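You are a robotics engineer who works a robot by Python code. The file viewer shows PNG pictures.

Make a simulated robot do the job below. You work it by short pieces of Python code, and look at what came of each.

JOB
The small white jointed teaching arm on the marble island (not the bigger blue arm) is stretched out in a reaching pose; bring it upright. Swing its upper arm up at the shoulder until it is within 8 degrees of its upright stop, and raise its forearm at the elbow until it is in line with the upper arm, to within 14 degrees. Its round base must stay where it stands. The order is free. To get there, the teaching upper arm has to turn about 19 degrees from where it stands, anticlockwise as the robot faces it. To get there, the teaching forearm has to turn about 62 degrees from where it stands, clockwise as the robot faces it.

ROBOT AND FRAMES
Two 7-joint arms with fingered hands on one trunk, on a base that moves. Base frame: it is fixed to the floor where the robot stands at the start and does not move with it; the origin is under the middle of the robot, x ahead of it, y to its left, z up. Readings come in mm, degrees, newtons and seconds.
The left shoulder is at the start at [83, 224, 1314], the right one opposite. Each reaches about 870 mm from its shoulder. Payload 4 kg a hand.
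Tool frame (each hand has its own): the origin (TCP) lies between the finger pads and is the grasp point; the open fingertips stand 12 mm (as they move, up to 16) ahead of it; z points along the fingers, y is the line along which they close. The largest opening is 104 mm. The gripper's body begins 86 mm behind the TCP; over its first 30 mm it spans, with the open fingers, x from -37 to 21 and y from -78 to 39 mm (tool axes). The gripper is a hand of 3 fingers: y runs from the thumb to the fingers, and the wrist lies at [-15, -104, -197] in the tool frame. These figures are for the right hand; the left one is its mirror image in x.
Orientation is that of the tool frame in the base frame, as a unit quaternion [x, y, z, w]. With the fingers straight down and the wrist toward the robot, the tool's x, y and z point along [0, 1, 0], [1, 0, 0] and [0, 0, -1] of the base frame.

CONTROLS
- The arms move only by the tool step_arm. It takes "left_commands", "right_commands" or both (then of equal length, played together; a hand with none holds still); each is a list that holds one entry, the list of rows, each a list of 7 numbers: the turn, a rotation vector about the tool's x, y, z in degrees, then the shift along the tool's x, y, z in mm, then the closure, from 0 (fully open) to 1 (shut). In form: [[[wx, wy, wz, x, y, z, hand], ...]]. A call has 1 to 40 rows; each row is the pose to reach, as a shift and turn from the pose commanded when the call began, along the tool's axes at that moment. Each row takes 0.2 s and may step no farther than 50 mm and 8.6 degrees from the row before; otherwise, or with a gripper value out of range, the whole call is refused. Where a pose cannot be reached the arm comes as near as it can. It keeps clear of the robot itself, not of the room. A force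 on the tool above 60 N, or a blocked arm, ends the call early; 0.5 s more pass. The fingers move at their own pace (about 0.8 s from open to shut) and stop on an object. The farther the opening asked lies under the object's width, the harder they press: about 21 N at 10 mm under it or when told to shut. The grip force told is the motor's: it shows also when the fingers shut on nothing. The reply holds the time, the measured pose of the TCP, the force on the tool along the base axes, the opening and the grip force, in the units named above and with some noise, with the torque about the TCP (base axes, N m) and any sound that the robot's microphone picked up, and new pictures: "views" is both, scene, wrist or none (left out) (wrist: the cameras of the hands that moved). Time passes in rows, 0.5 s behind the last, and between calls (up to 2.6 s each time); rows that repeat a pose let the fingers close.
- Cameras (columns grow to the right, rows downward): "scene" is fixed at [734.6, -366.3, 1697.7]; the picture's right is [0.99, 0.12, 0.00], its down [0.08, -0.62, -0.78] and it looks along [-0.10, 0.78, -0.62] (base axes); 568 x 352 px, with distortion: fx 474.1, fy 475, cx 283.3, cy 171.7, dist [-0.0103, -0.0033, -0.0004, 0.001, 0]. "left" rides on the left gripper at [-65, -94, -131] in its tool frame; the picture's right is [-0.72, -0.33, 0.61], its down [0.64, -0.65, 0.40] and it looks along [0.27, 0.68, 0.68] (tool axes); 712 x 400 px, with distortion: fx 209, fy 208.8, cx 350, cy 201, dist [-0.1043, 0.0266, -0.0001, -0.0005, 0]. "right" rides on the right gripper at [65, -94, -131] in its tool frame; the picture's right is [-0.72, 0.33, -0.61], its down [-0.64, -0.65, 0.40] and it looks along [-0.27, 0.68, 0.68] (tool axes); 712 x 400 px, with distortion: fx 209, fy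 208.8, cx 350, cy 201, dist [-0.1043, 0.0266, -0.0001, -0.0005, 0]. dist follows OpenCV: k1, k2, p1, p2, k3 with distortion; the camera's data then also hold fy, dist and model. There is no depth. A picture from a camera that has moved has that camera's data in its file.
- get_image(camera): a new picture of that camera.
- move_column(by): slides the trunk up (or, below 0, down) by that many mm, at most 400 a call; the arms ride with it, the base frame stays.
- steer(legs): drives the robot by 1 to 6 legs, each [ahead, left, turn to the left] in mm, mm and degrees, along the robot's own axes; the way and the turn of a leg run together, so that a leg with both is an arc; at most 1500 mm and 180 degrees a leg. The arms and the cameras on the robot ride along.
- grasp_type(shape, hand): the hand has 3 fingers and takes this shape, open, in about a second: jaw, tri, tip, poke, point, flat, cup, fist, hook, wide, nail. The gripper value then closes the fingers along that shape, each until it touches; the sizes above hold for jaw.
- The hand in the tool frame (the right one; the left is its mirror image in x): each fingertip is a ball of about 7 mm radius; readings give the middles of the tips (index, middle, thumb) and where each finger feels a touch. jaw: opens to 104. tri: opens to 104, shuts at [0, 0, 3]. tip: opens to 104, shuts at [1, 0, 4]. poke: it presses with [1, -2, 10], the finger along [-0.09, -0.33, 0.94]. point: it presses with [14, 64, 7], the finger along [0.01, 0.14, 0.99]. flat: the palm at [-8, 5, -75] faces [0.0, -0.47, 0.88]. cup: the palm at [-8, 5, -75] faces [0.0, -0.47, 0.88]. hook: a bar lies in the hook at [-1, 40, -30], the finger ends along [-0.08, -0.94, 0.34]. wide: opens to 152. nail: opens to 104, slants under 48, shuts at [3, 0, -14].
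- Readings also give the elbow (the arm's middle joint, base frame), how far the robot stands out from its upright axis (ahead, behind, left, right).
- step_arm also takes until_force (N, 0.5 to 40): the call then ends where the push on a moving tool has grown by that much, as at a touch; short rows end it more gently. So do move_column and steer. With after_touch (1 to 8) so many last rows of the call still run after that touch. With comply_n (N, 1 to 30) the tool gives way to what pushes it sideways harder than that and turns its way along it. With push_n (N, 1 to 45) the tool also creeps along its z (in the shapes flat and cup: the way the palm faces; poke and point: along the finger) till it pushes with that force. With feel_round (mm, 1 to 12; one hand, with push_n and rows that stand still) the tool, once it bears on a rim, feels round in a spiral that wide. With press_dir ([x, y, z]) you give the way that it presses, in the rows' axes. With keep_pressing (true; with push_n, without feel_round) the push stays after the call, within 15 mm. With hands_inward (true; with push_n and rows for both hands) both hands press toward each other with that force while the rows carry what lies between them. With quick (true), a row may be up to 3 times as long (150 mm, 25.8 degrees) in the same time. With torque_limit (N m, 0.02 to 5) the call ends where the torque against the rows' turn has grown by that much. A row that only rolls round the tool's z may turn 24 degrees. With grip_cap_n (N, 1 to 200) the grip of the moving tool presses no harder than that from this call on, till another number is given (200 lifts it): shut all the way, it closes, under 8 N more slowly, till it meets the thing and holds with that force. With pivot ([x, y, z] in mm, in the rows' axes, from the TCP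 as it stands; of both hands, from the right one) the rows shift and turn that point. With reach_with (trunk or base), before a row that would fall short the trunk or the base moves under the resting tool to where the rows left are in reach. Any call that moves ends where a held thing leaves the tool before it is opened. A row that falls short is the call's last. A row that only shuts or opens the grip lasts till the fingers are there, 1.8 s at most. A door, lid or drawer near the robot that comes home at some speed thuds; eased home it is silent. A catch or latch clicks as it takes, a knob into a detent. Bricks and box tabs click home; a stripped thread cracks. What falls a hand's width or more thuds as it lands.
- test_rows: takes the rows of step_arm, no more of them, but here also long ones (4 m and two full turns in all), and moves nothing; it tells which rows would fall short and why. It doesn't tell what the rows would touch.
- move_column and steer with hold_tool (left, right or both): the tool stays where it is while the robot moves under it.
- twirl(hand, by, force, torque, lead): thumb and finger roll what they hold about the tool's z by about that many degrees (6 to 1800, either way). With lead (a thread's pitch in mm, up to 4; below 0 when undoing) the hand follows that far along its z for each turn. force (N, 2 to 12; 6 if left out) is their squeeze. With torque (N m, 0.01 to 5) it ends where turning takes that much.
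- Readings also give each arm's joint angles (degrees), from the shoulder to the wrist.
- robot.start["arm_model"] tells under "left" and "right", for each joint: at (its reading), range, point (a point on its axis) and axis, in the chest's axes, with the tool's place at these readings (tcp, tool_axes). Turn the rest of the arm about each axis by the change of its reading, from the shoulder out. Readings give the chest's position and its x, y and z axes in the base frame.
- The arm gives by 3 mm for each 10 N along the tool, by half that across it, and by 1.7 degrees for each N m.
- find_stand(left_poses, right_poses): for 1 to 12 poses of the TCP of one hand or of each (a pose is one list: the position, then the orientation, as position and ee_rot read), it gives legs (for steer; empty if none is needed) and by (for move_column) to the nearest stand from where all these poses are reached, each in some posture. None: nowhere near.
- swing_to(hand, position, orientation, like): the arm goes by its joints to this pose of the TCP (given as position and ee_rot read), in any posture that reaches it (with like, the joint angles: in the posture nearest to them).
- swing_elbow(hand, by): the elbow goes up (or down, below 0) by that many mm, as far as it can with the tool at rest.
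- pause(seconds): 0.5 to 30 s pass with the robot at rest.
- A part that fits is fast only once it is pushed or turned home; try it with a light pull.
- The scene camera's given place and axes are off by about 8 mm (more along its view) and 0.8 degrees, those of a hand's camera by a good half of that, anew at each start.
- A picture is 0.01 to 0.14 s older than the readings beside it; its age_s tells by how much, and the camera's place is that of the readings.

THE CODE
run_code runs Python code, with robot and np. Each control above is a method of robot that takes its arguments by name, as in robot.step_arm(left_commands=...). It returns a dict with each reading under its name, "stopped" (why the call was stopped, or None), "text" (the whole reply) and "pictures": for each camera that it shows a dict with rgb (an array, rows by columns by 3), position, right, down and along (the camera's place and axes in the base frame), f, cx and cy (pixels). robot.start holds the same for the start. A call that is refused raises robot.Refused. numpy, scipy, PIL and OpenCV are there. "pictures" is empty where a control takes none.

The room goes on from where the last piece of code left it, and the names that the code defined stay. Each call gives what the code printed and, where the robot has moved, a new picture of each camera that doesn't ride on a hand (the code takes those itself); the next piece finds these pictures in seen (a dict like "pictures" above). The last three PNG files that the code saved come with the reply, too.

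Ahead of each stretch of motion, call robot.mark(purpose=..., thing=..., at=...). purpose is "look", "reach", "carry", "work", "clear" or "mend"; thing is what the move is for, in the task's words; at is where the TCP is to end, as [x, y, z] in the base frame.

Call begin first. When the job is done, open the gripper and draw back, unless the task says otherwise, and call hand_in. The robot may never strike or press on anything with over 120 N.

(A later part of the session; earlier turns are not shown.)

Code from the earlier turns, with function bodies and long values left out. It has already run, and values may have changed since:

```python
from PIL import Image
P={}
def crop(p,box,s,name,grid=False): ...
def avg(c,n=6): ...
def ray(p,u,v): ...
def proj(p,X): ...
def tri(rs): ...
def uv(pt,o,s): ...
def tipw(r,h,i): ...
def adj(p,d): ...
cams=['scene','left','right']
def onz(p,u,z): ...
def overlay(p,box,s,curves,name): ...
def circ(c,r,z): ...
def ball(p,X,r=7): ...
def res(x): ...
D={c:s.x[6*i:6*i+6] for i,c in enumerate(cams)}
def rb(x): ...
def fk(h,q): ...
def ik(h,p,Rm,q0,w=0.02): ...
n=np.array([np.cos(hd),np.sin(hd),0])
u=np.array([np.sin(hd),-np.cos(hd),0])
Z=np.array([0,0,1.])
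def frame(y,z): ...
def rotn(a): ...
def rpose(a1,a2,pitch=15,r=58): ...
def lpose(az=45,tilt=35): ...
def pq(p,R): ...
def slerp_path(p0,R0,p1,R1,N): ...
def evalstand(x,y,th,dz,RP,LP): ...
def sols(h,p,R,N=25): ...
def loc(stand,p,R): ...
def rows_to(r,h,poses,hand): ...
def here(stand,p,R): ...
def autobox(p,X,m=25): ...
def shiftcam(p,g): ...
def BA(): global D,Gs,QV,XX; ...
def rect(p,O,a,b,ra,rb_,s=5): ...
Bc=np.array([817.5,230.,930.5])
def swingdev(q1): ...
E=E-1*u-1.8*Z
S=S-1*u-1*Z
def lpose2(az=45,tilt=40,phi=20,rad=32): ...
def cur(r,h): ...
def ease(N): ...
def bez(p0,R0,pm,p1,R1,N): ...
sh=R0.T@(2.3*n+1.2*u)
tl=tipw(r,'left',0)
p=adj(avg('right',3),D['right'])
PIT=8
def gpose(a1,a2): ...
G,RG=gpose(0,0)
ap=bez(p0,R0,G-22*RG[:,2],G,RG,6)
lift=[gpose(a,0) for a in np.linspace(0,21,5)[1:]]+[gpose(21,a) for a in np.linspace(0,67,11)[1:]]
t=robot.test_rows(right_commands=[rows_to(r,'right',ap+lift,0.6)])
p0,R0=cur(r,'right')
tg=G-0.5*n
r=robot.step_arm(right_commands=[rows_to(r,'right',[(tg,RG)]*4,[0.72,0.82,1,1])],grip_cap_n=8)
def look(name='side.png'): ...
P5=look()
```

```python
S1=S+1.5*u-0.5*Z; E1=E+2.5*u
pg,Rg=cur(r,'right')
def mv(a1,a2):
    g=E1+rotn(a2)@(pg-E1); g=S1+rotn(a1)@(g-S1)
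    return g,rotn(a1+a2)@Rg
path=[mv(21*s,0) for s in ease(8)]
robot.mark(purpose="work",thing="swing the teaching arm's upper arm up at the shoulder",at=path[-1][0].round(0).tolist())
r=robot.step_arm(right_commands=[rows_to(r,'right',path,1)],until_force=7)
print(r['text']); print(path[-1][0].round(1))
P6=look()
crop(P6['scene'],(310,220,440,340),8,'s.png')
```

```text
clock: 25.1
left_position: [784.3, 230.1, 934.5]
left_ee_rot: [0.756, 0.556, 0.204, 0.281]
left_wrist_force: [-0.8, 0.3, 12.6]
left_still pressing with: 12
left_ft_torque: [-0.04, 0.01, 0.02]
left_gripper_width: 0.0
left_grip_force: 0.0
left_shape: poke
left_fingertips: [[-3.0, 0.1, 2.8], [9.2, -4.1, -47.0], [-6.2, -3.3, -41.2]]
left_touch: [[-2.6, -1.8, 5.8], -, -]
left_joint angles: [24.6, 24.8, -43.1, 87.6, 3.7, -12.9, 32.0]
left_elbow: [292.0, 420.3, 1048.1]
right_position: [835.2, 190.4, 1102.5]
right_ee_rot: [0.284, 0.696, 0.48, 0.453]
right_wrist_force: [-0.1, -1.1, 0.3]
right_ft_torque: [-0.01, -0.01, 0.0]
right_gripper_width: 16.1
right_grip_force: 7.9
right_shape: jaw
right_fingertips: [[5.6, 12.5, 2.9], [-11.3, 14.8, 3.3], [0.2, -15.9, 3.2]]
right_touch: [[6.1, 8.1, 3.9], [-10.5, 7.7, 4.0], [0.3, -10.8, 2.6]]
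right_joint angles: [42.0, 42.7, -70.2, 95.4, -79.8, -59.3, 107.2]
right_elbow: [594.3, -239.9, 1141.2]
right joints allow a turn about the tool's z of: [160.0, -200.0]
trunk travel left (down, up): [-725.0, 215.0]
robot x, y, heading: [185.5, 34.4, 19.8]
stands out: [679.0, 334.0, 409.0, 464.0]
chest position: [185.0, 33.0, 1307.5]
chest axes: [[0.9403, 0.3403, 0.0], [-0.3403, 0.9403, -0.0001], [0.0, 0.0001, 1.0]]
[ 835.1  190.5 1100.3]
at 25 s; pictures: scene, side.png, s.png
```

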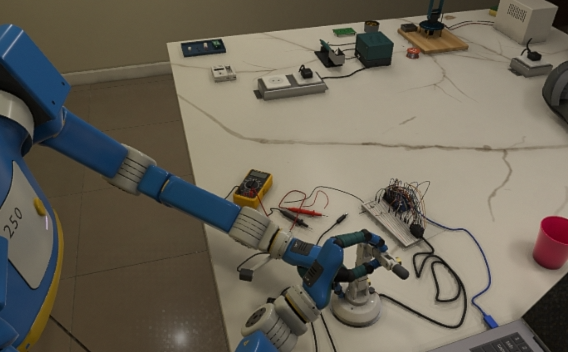

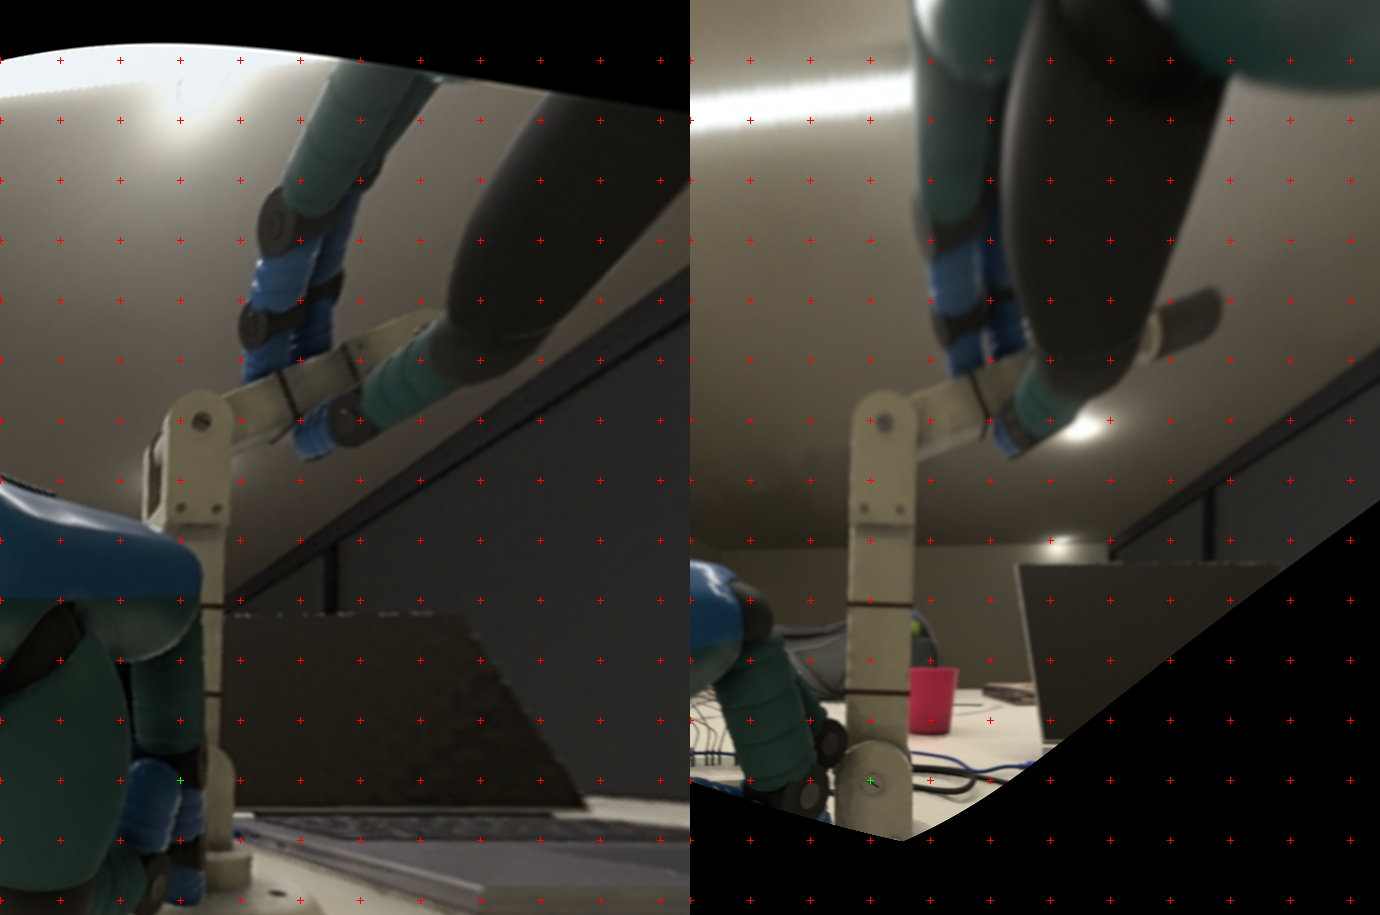

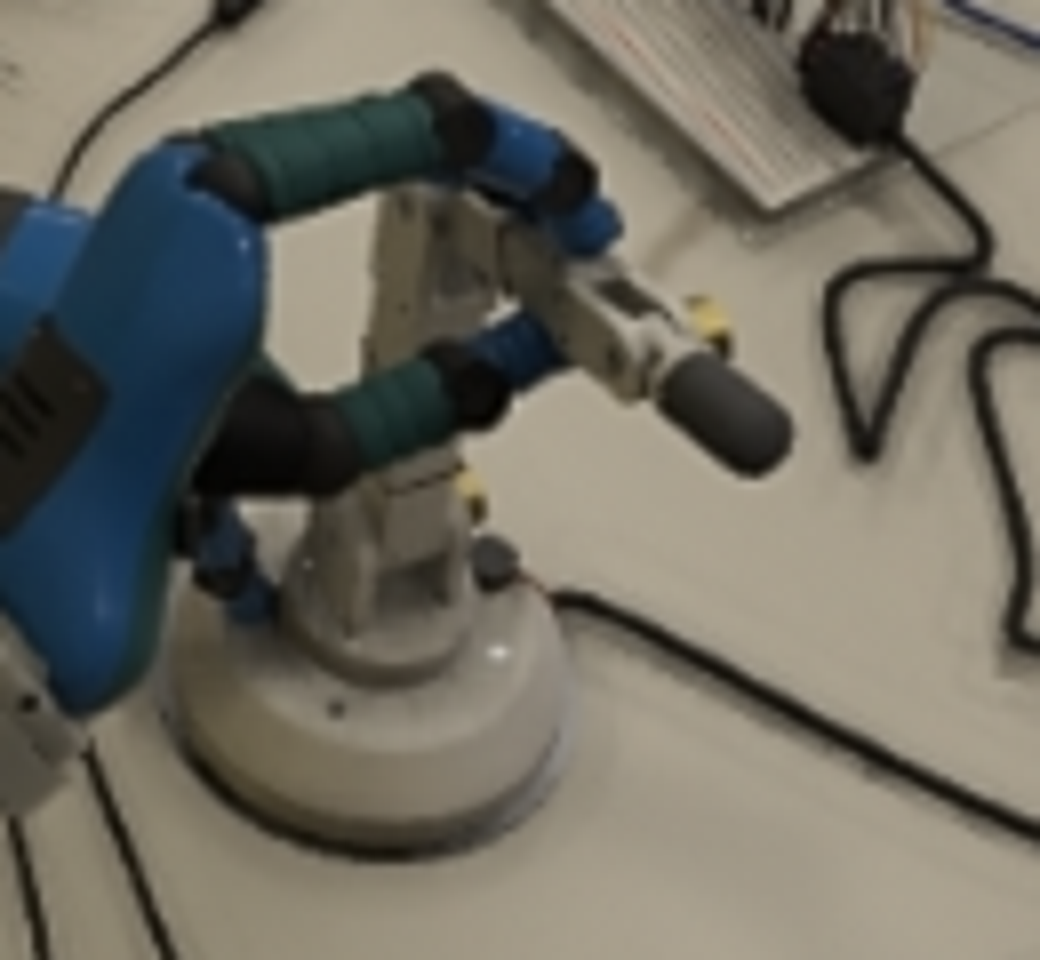

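```python
E2=S+4.8*u+119.5*Z
pg2,Rg2=cur(r,'right')
path=[(E2+rotn(66*s)@(pg2-E2),rotn(66*s)@Rg2) for s in ease(14)]
rows=rows_to(r,'right',path,1)
t=robot.test_rows(right_commands=[rows]); print(t['text'])
if 'short' not in t['text']:
    robot.mark(purpose="work",thing="raise the teaching arm's forearm at the elbow",at=path[-1][0].round(0).tolist())
    r=robot.step_arm(right_commands=[rows],until_force=7)
    print(r['text']); print(path[-1][0].round(1))
    P7=look()
    crop(P7['scene'],(300,190,440,340),7,'s.png')
```

```text
every row is in reach
right fingertips at the last pose, as now bent (base frame): [[814.0, 241.0, 1123.0], [814.0, 241.0, 1140.0], [824.0, 213.0, 1127.0]]
clock: 28.4
left_position: [782.1, 229.3, 934.2]
left_ee_rot: [0.755, 0.557, 0.205, 0.279]
left_wrist_force: [-4.3, 1.5, 10.2]
left_still pressing with: 12
left_ft_torque: [-0.03, -0.03, 0.01]
left_gripper_width: 0.0
left_grip_force: 0.1
left_shape: poke
left_fingertips: [[-1.6, 1.2, 4.2], [9.2, -4.1, -47.0], [-6.2, -3.3, -41.2]]
left_touch: [[-0.1, 1.0, 7.0], -, -]
left_joint angles: [24.4, 24.7, -43.2, 87.4, 3.6, -12.8, 32.0]
left_elbow: [292.6, 418.9, 1047.2]
right_position: [815.6, 228.0, 1128.3]
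right_ee_rot: [-0.103, 0.701, 0.137, 0.692]
right_wrist_force: [0.5, -0.2, 0.4]
right_ft_torque: [0.03, 0.04, 0.03]
right_gripper_width: 16.0
right_grip_force: 7.7
right_shape: jaw
right_fingertips: [[5.9, 12.8, 4.2], [-10.8, 13.0, 2.9], [0.3, -15.2, 3.0]]
right_touch: [[6.2, 7.8, 4.9], [-11.2, 7.6, 3.8], [0.0, -10.2, 1.5]]
right_joint angles: [64.0, 52.5, -85.2, 108.3, -45.6, -40.4, 35.8]
right_elbow: [643.7, -237.5, 1254.1]
right joints allow a turn about the tool's z of: [200.0, -120.0]
trunk travel left (down, up): [-725.0, 215.0]
robot x, y, heading: [185.5, 34.4, 19.8]
stands out: [672.0, 334.0, 409.0, 481.0]
chest position: [183.9, 33.2, 1310.5]
chest axes: [[0.9403, 0.3403, 0.0001], [-0.3403, 0.9403, -0.0005], [-0.0002, 0.0004, 1.0]]
[ 816.3  226.7 1129. ]
at 28 s; pictures: scene, side.png, s.png
```

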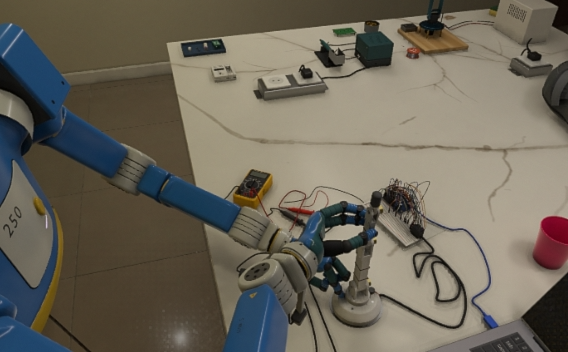

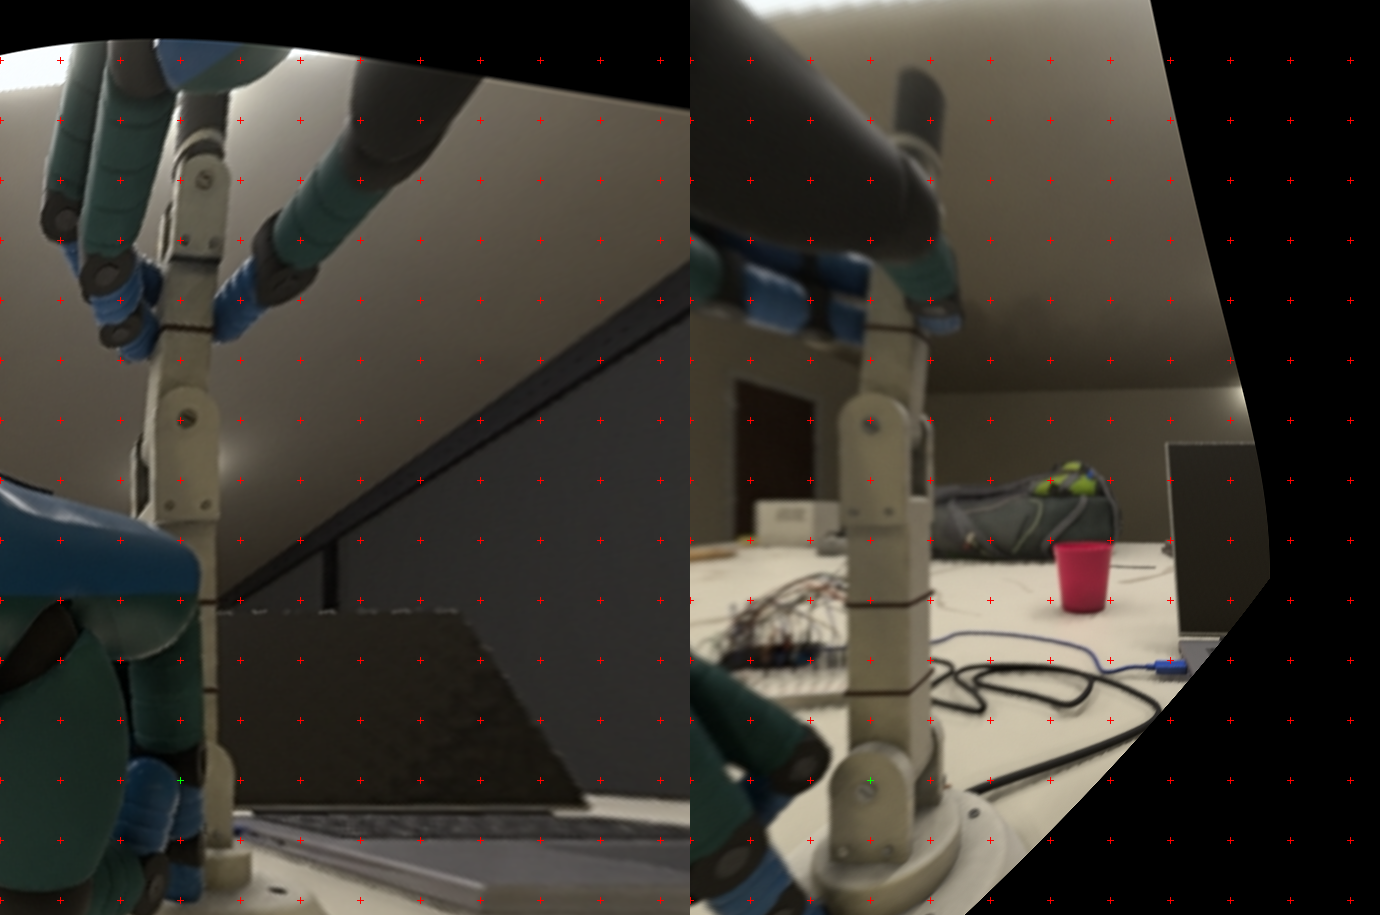

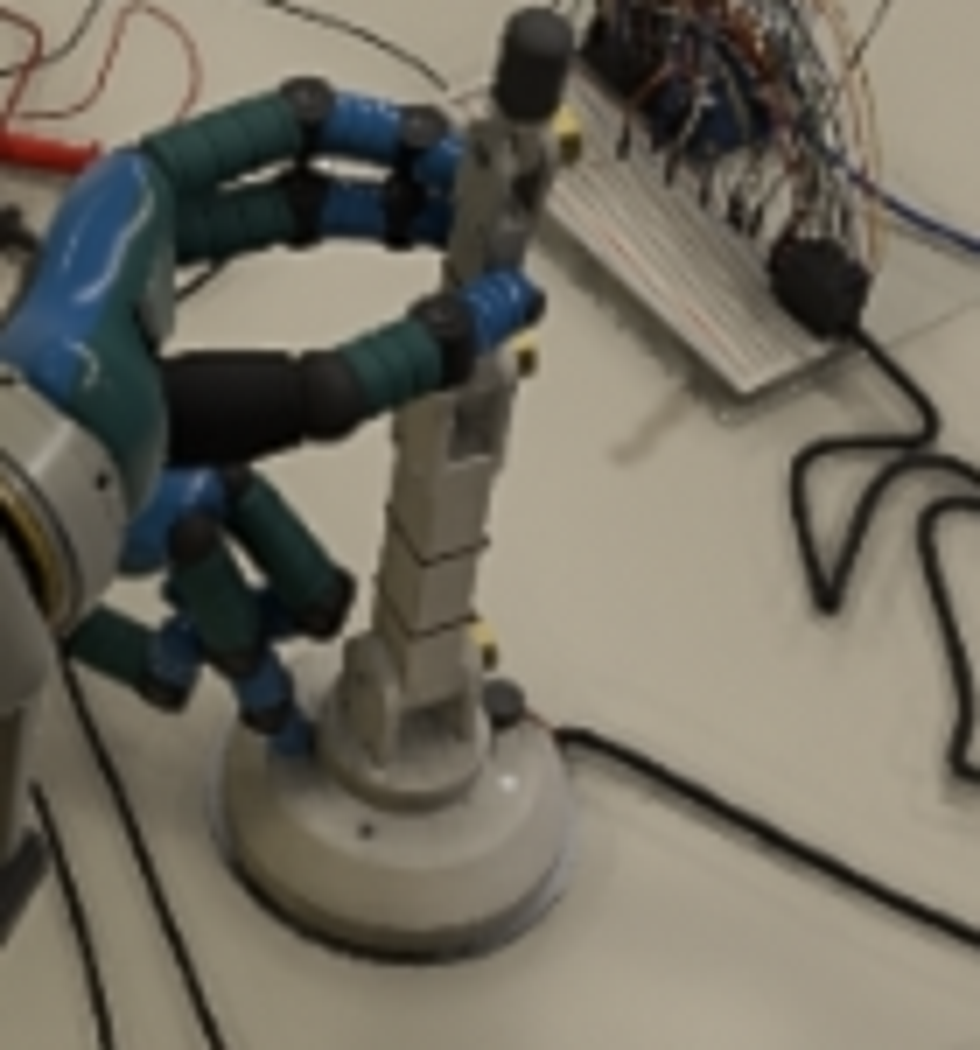

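```python
p0,R0=cur(r,'right'); p1=p0-130*n+45*u+10*Z
path=[(p0,R0)]*2+bez(p0,R0,p0-80*R0[:,2],p1,R0,7)
rows=rows_to(r,'right',path,[0.6,0.45,0.35,0.25,0.1,0,0,0,0])
t=robot.test_rows(right_commands=[rows]); print(t['text'])
if 'short' not in t['text']:
    robot.mark(purpose="clear",thing="teaching arm's forearm",at=p1.round(0).tolist())
    r=robot.step_arm(right_commands=[rows])
    print(r['stopped'],r['right_position'],r['right_gripper_width'],r['right_wrist_force'],r['left_wrist_force'])
    P8=look()
```

```text
every row is in reach
right fingertips at the last pose, as now bent (base frame): [[720.0, 141.0, 1132.0], [720.0, 140.0, 1149.0], [729.0, 113.0, 1136.0]]
None [721.1, 127.5, 1137.0] 101.5 [-0.3, -0.2, -0.1] [-5.7, -0.5, 11.9]
at 32 s; pictures: scene, side.png
```

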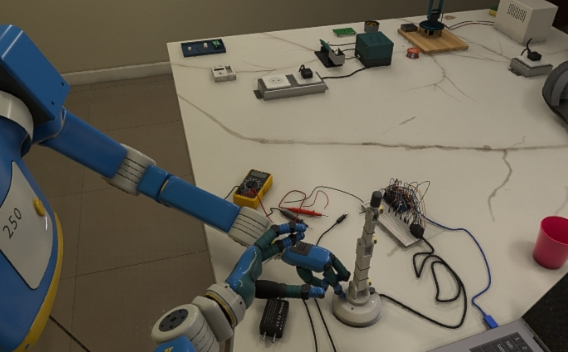

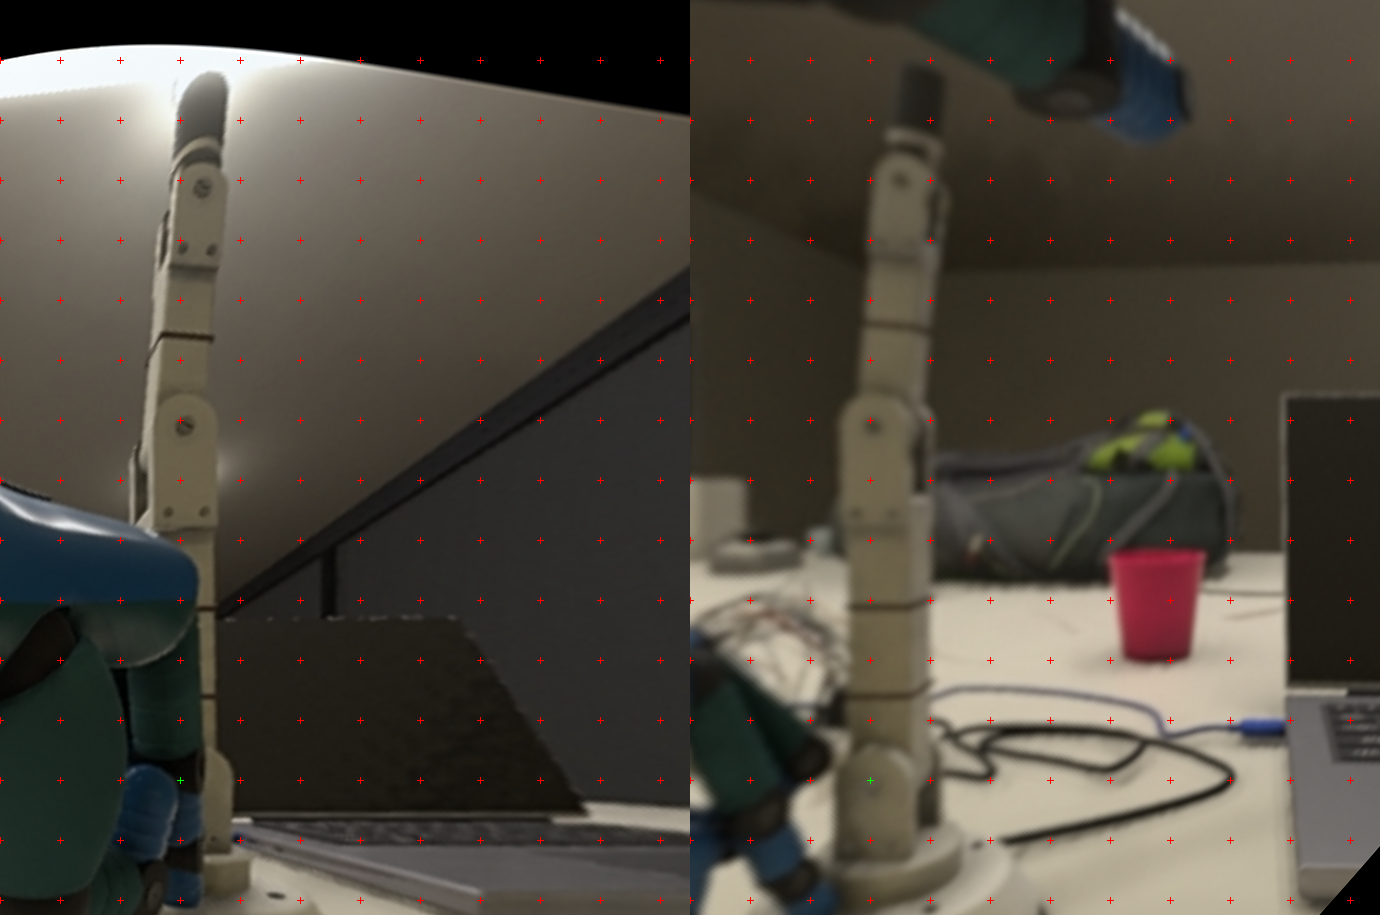

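```python
p0,R0=cur(r,'left'); back=-(n+u)/np.sqrt(2); p1=p0+110*back-15*u+110*Z
path=[(p0+5*Z+np.array([-3,0,0]),R0)]+bez(p0+5*Z+np.array([-3,0,0]),R0,p0+55*Z+30*back,p1,R0,7)
rows=rows_to(r,'left',path,0)
t=robot.test_rows(left_commands=[rows]); print(t['text'])
if 'short' not in t['text']:
    robot.mark(purpose="clear",thing="teaching arm's round base",at=p1.round(0).tolist())
    r=robot.step_arm(left_commands=[rows])
    print(r['text'])
    P9={c:adj(avg(c,5),D[c]) for c in cams}
    ims=[rect(P9[c],S-11.5*n,u,Z,(-70,70),(-70,260),4) for c in ['left','right']]
    Image.fromarray(np.hstack(ims)).save('side.png')
    a=np.array(crop(P['scene'],(310,180,440,340),5,'t.png')); b=np.array(crop(P9['scene'],(310,180,440,340),5,'t.png'))
    Image.fromarray(np.hstack([a,b])).save('s.png')
    dif=np.abs(P['scene']['rgb'].astype(int)-P9['scene']['rgb']).sum(2).clip(0,255).astype(np.uint8)
    Image.fromarray(dif).resize((1136,704)).save('d.png')
```

```text
every row is in reach
left fingertips at the last pose, as now bent (base frame): [[678.0, 272.0, 1035.0], [645.0, 294.0, 1069.0], [644.0, 279.0, 1065.0]]
clock: 34.2
left_position: [673.3, 276.7, 1035.4]
left_ee_rot: [0.757, 0.558, 0.201, 0.276]
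left_wrist_force: [0.0, 0.4, 0.6]
left_ft_torque: [0.01, 0.0, 0.02]
left_gripper_width: 0.0
left_grip_force: 0.0
left_shape: poke
left_fingertips: [[-3.2, -0.9, 3.5], [9.2, -4.1, -47.0], [-6.2, -3.3, -41.2]]
left_joint angles: [14.5, 46.3, -36.5, 122.2, 11.7, -26.8, 35.1]
left_elbow: [198.5, 504.3, 1087.0]
right_position: [723.6, 129.0, 1137.0]
right_ee_rot: [-0.104, 0.702, 0.138, 0.691]
right_wrist_force: [-0.5, -0.5, 0.0]
right_ft_torque: [-0.02, 0.0, 0.01]
right_gripper_width: 101.5
right_grip_force: 0.1
right_shape: jaw
right_fingertips: [[5.9, 59.0, 3.5], [-10.9, 59.3, 3.9], [0.4, -58.7, 2.9]]
right_joint angles: [56.9, 70.4, -88.5, 134.6, -50.6, -49.3, 32.0]
right_elbow: [604.5, -332.6, 1278.2]
left joints allow a turn about the tool's z of: [230.0, -70.0]
trunk travel left (down, up): [-725.0, 215.0]
robot x, y, heading: [185.4, 34.3, 19.8]
stands out: [568.0, 334.0, 517.0, 556.0]
chest position: [187.8, 33.5, 1308.9]
chest axes: [[0.9403, 0.3403, -0.0022], [-0.3403, 0.9403, 0.0002], [0.0022, 0.0006, 1.0]]
at 34 s; pictures: scene, t.png, s.png, d.png
```

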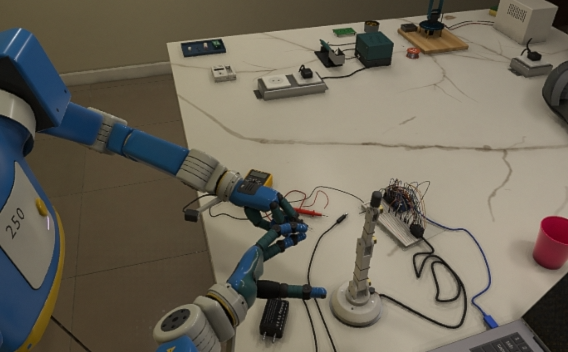

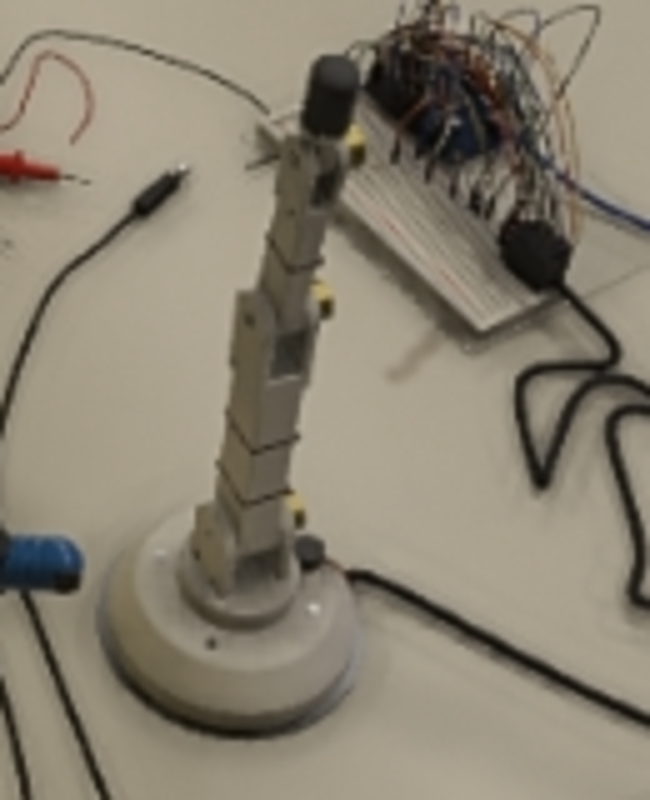

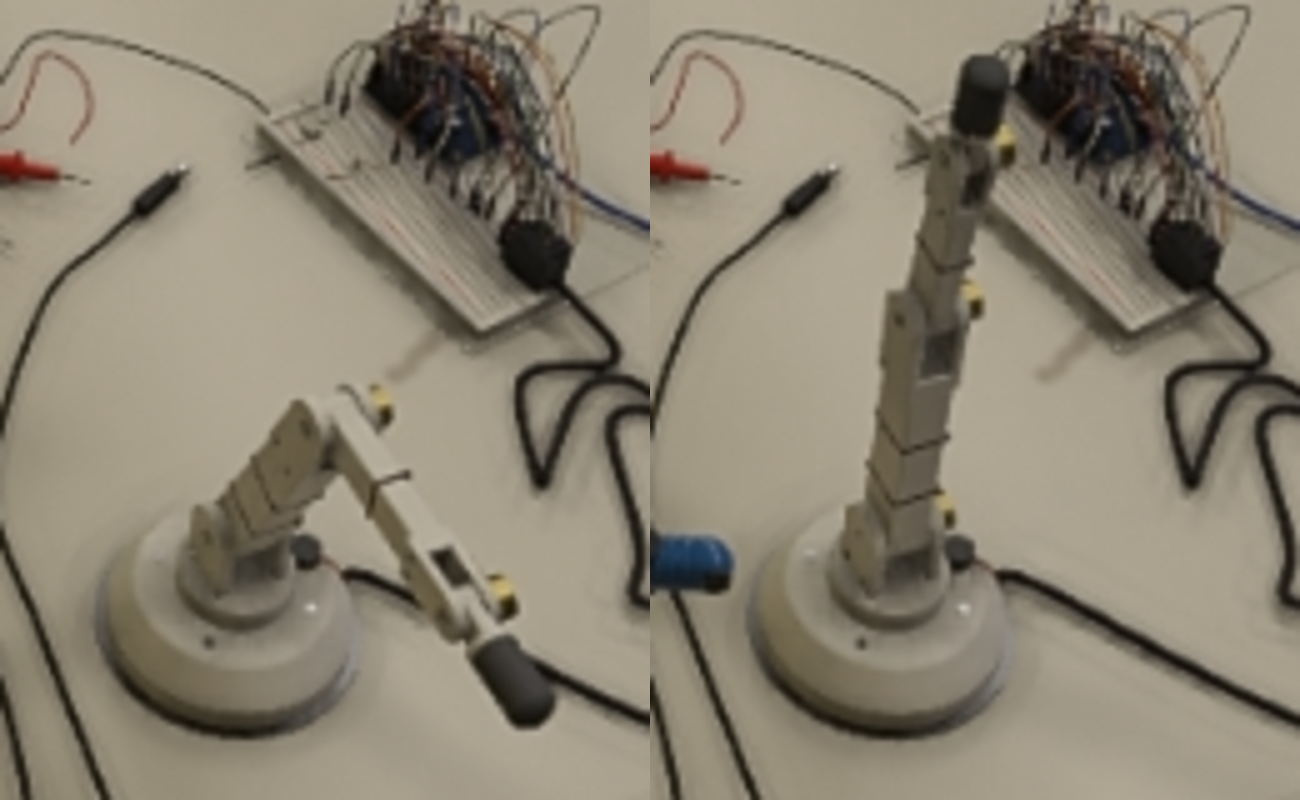

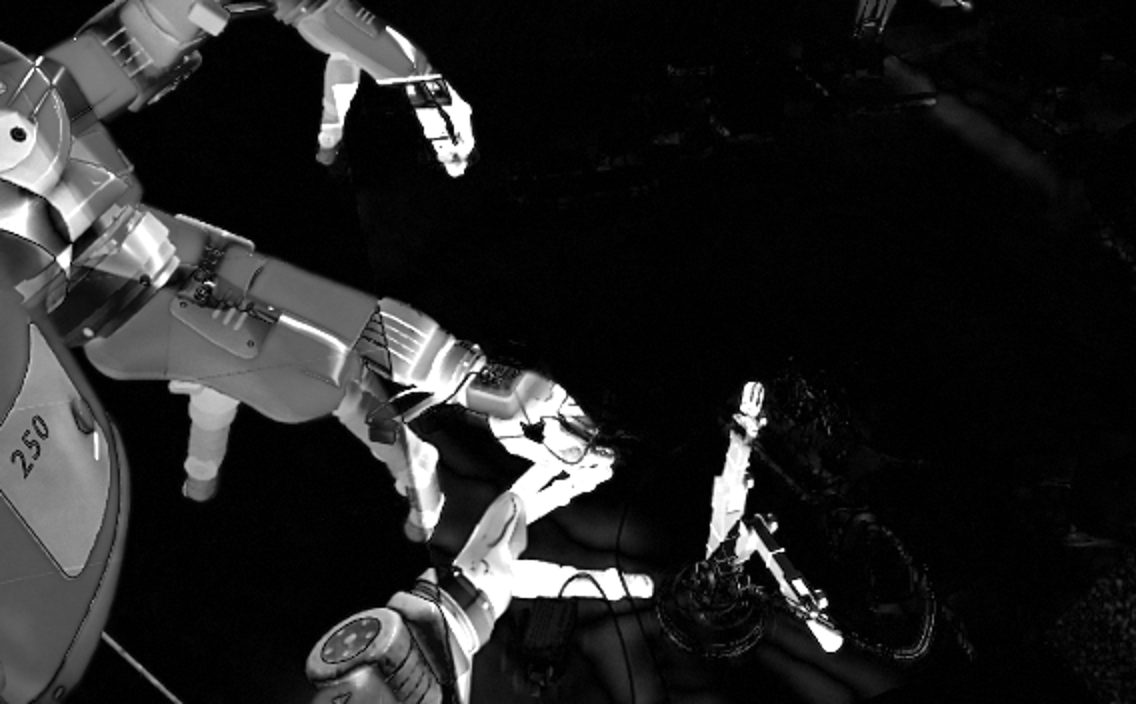

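```python
ims=[rect(P9[c],S-11.5*n,u,Z,(-70,70),(-70,260),3) for c in ['left','right']]
Image.fromarray(np.hstack(ims)).save('side.png')
def cr(p,box,s): return np.array(Image.fromarray(p['rgb']).crop(box).resize(((box[2]-box[0])*s,(box[3]-box[1])*s),Image.BICUBIC))
Image.fromarray(np.vstack([cr(P['scene'],(330,0,568,90),5),cr(P9['scene'],(330,0,568,90),5)])).save('s.png')
Image.fromarray(cr(P9['right'],(0,0,712,400),2)).save('r.png')
```

```text
at 34 s; pictures: side.png, s.png, r.png
```

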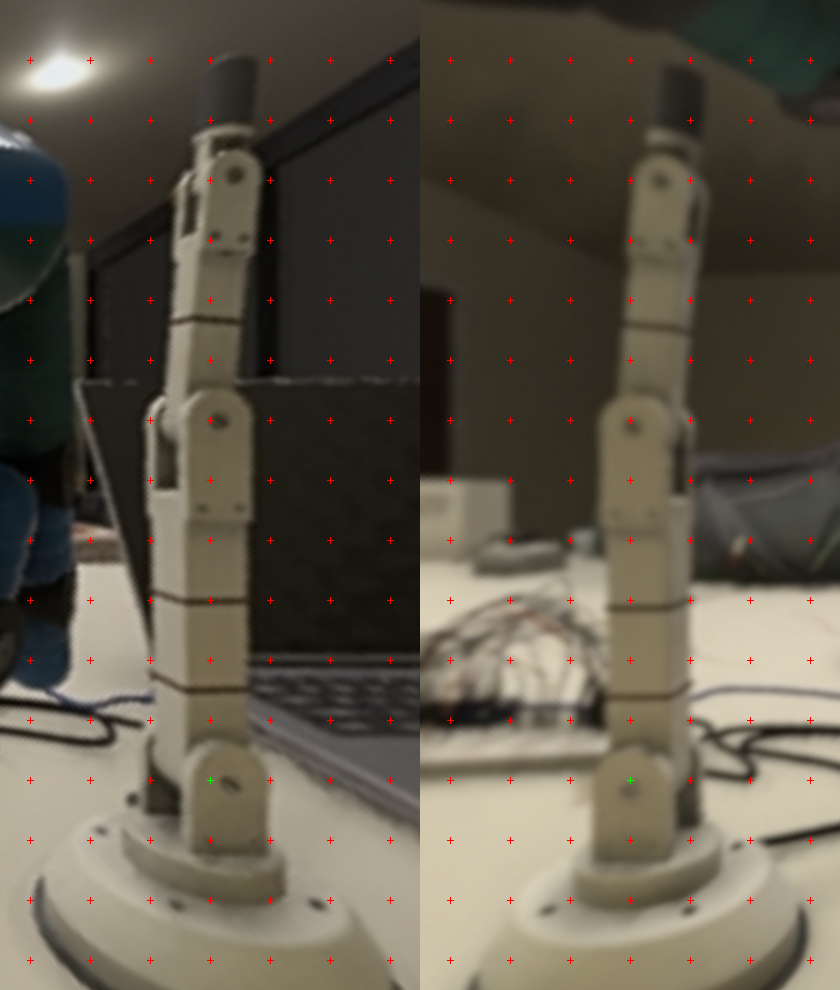

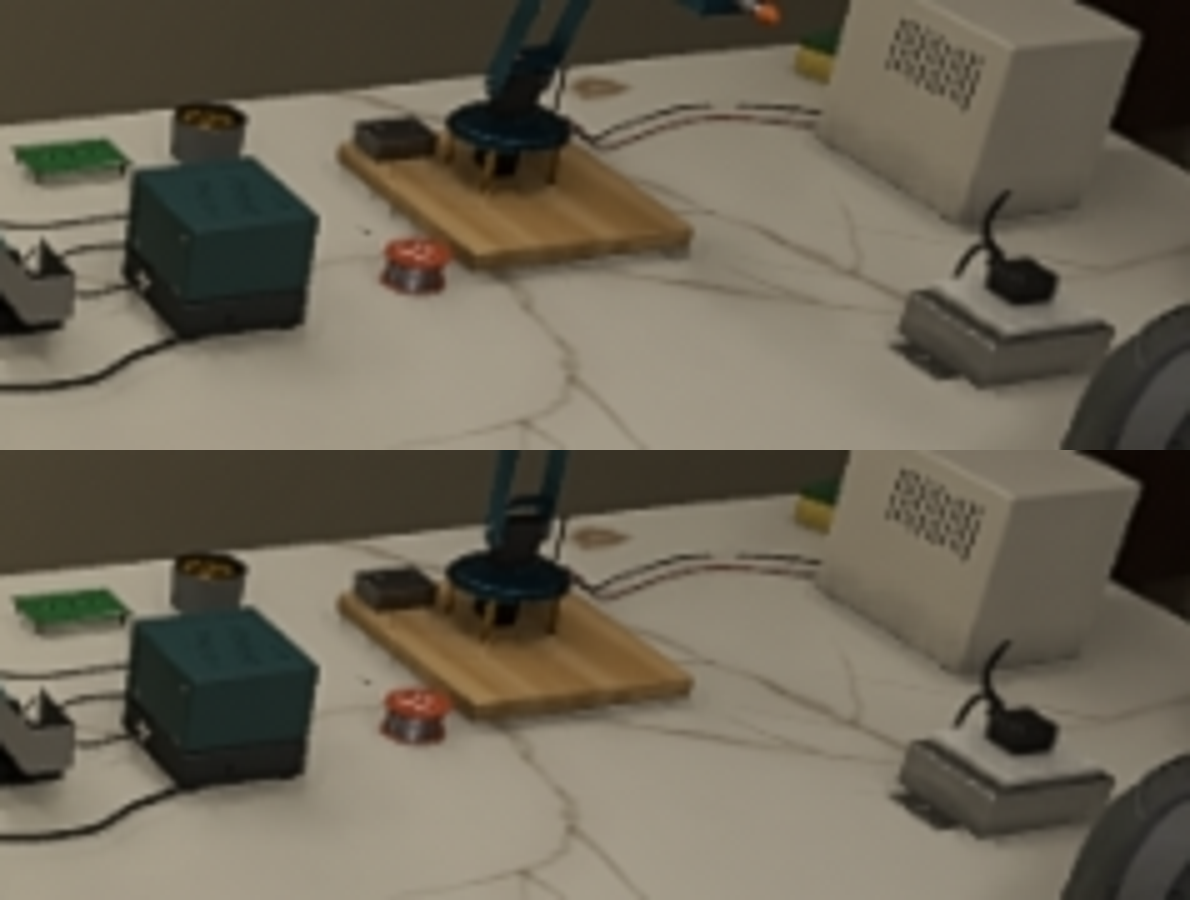

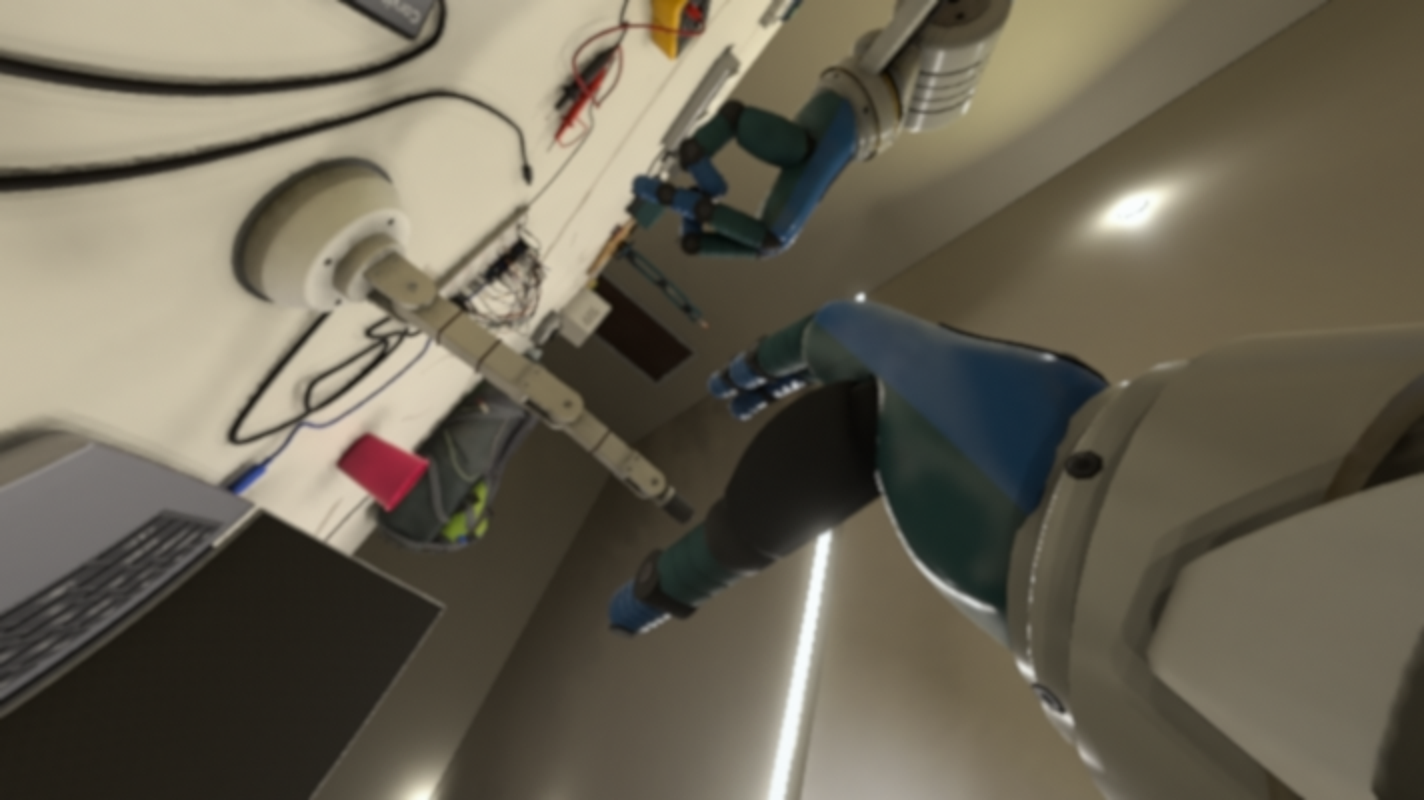

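```python
robot.mark(purpose="clear",thing="teaching arm's round base",at=r['left_position'])
r=robot.grasp_type(shape='jaw',hand='left')
print(r['stopped'],r['left_gripper_width'],r['right_gripper_width'],r['left_wrist_force'])
p=adj(avg('right',3),D['right'])
Image.fromarray(rect(p,S-11.5*n,u,Z,(-70,70),(-70,260),3)).save('side.png')
```

```text
None 95.7 101.5 [-0.9, -1.0, -0.3]
at 36 s; pictures: scene, side.png
```

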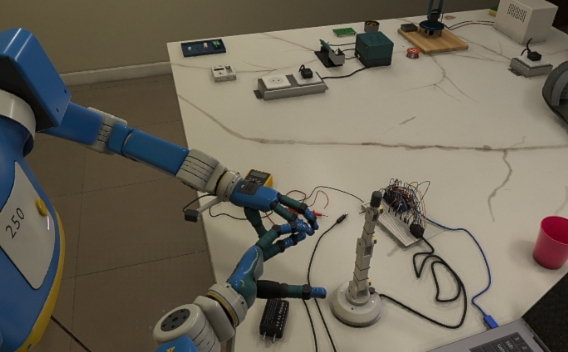

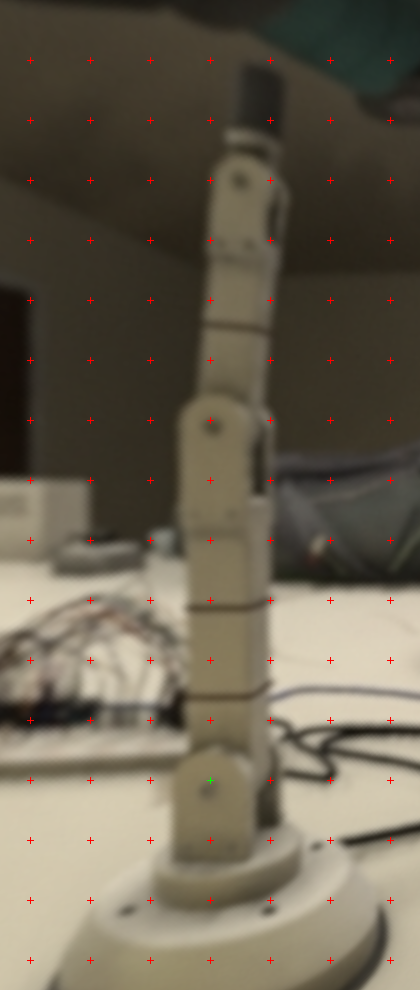

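Request:
hand_in()

```text
Handed in.
```

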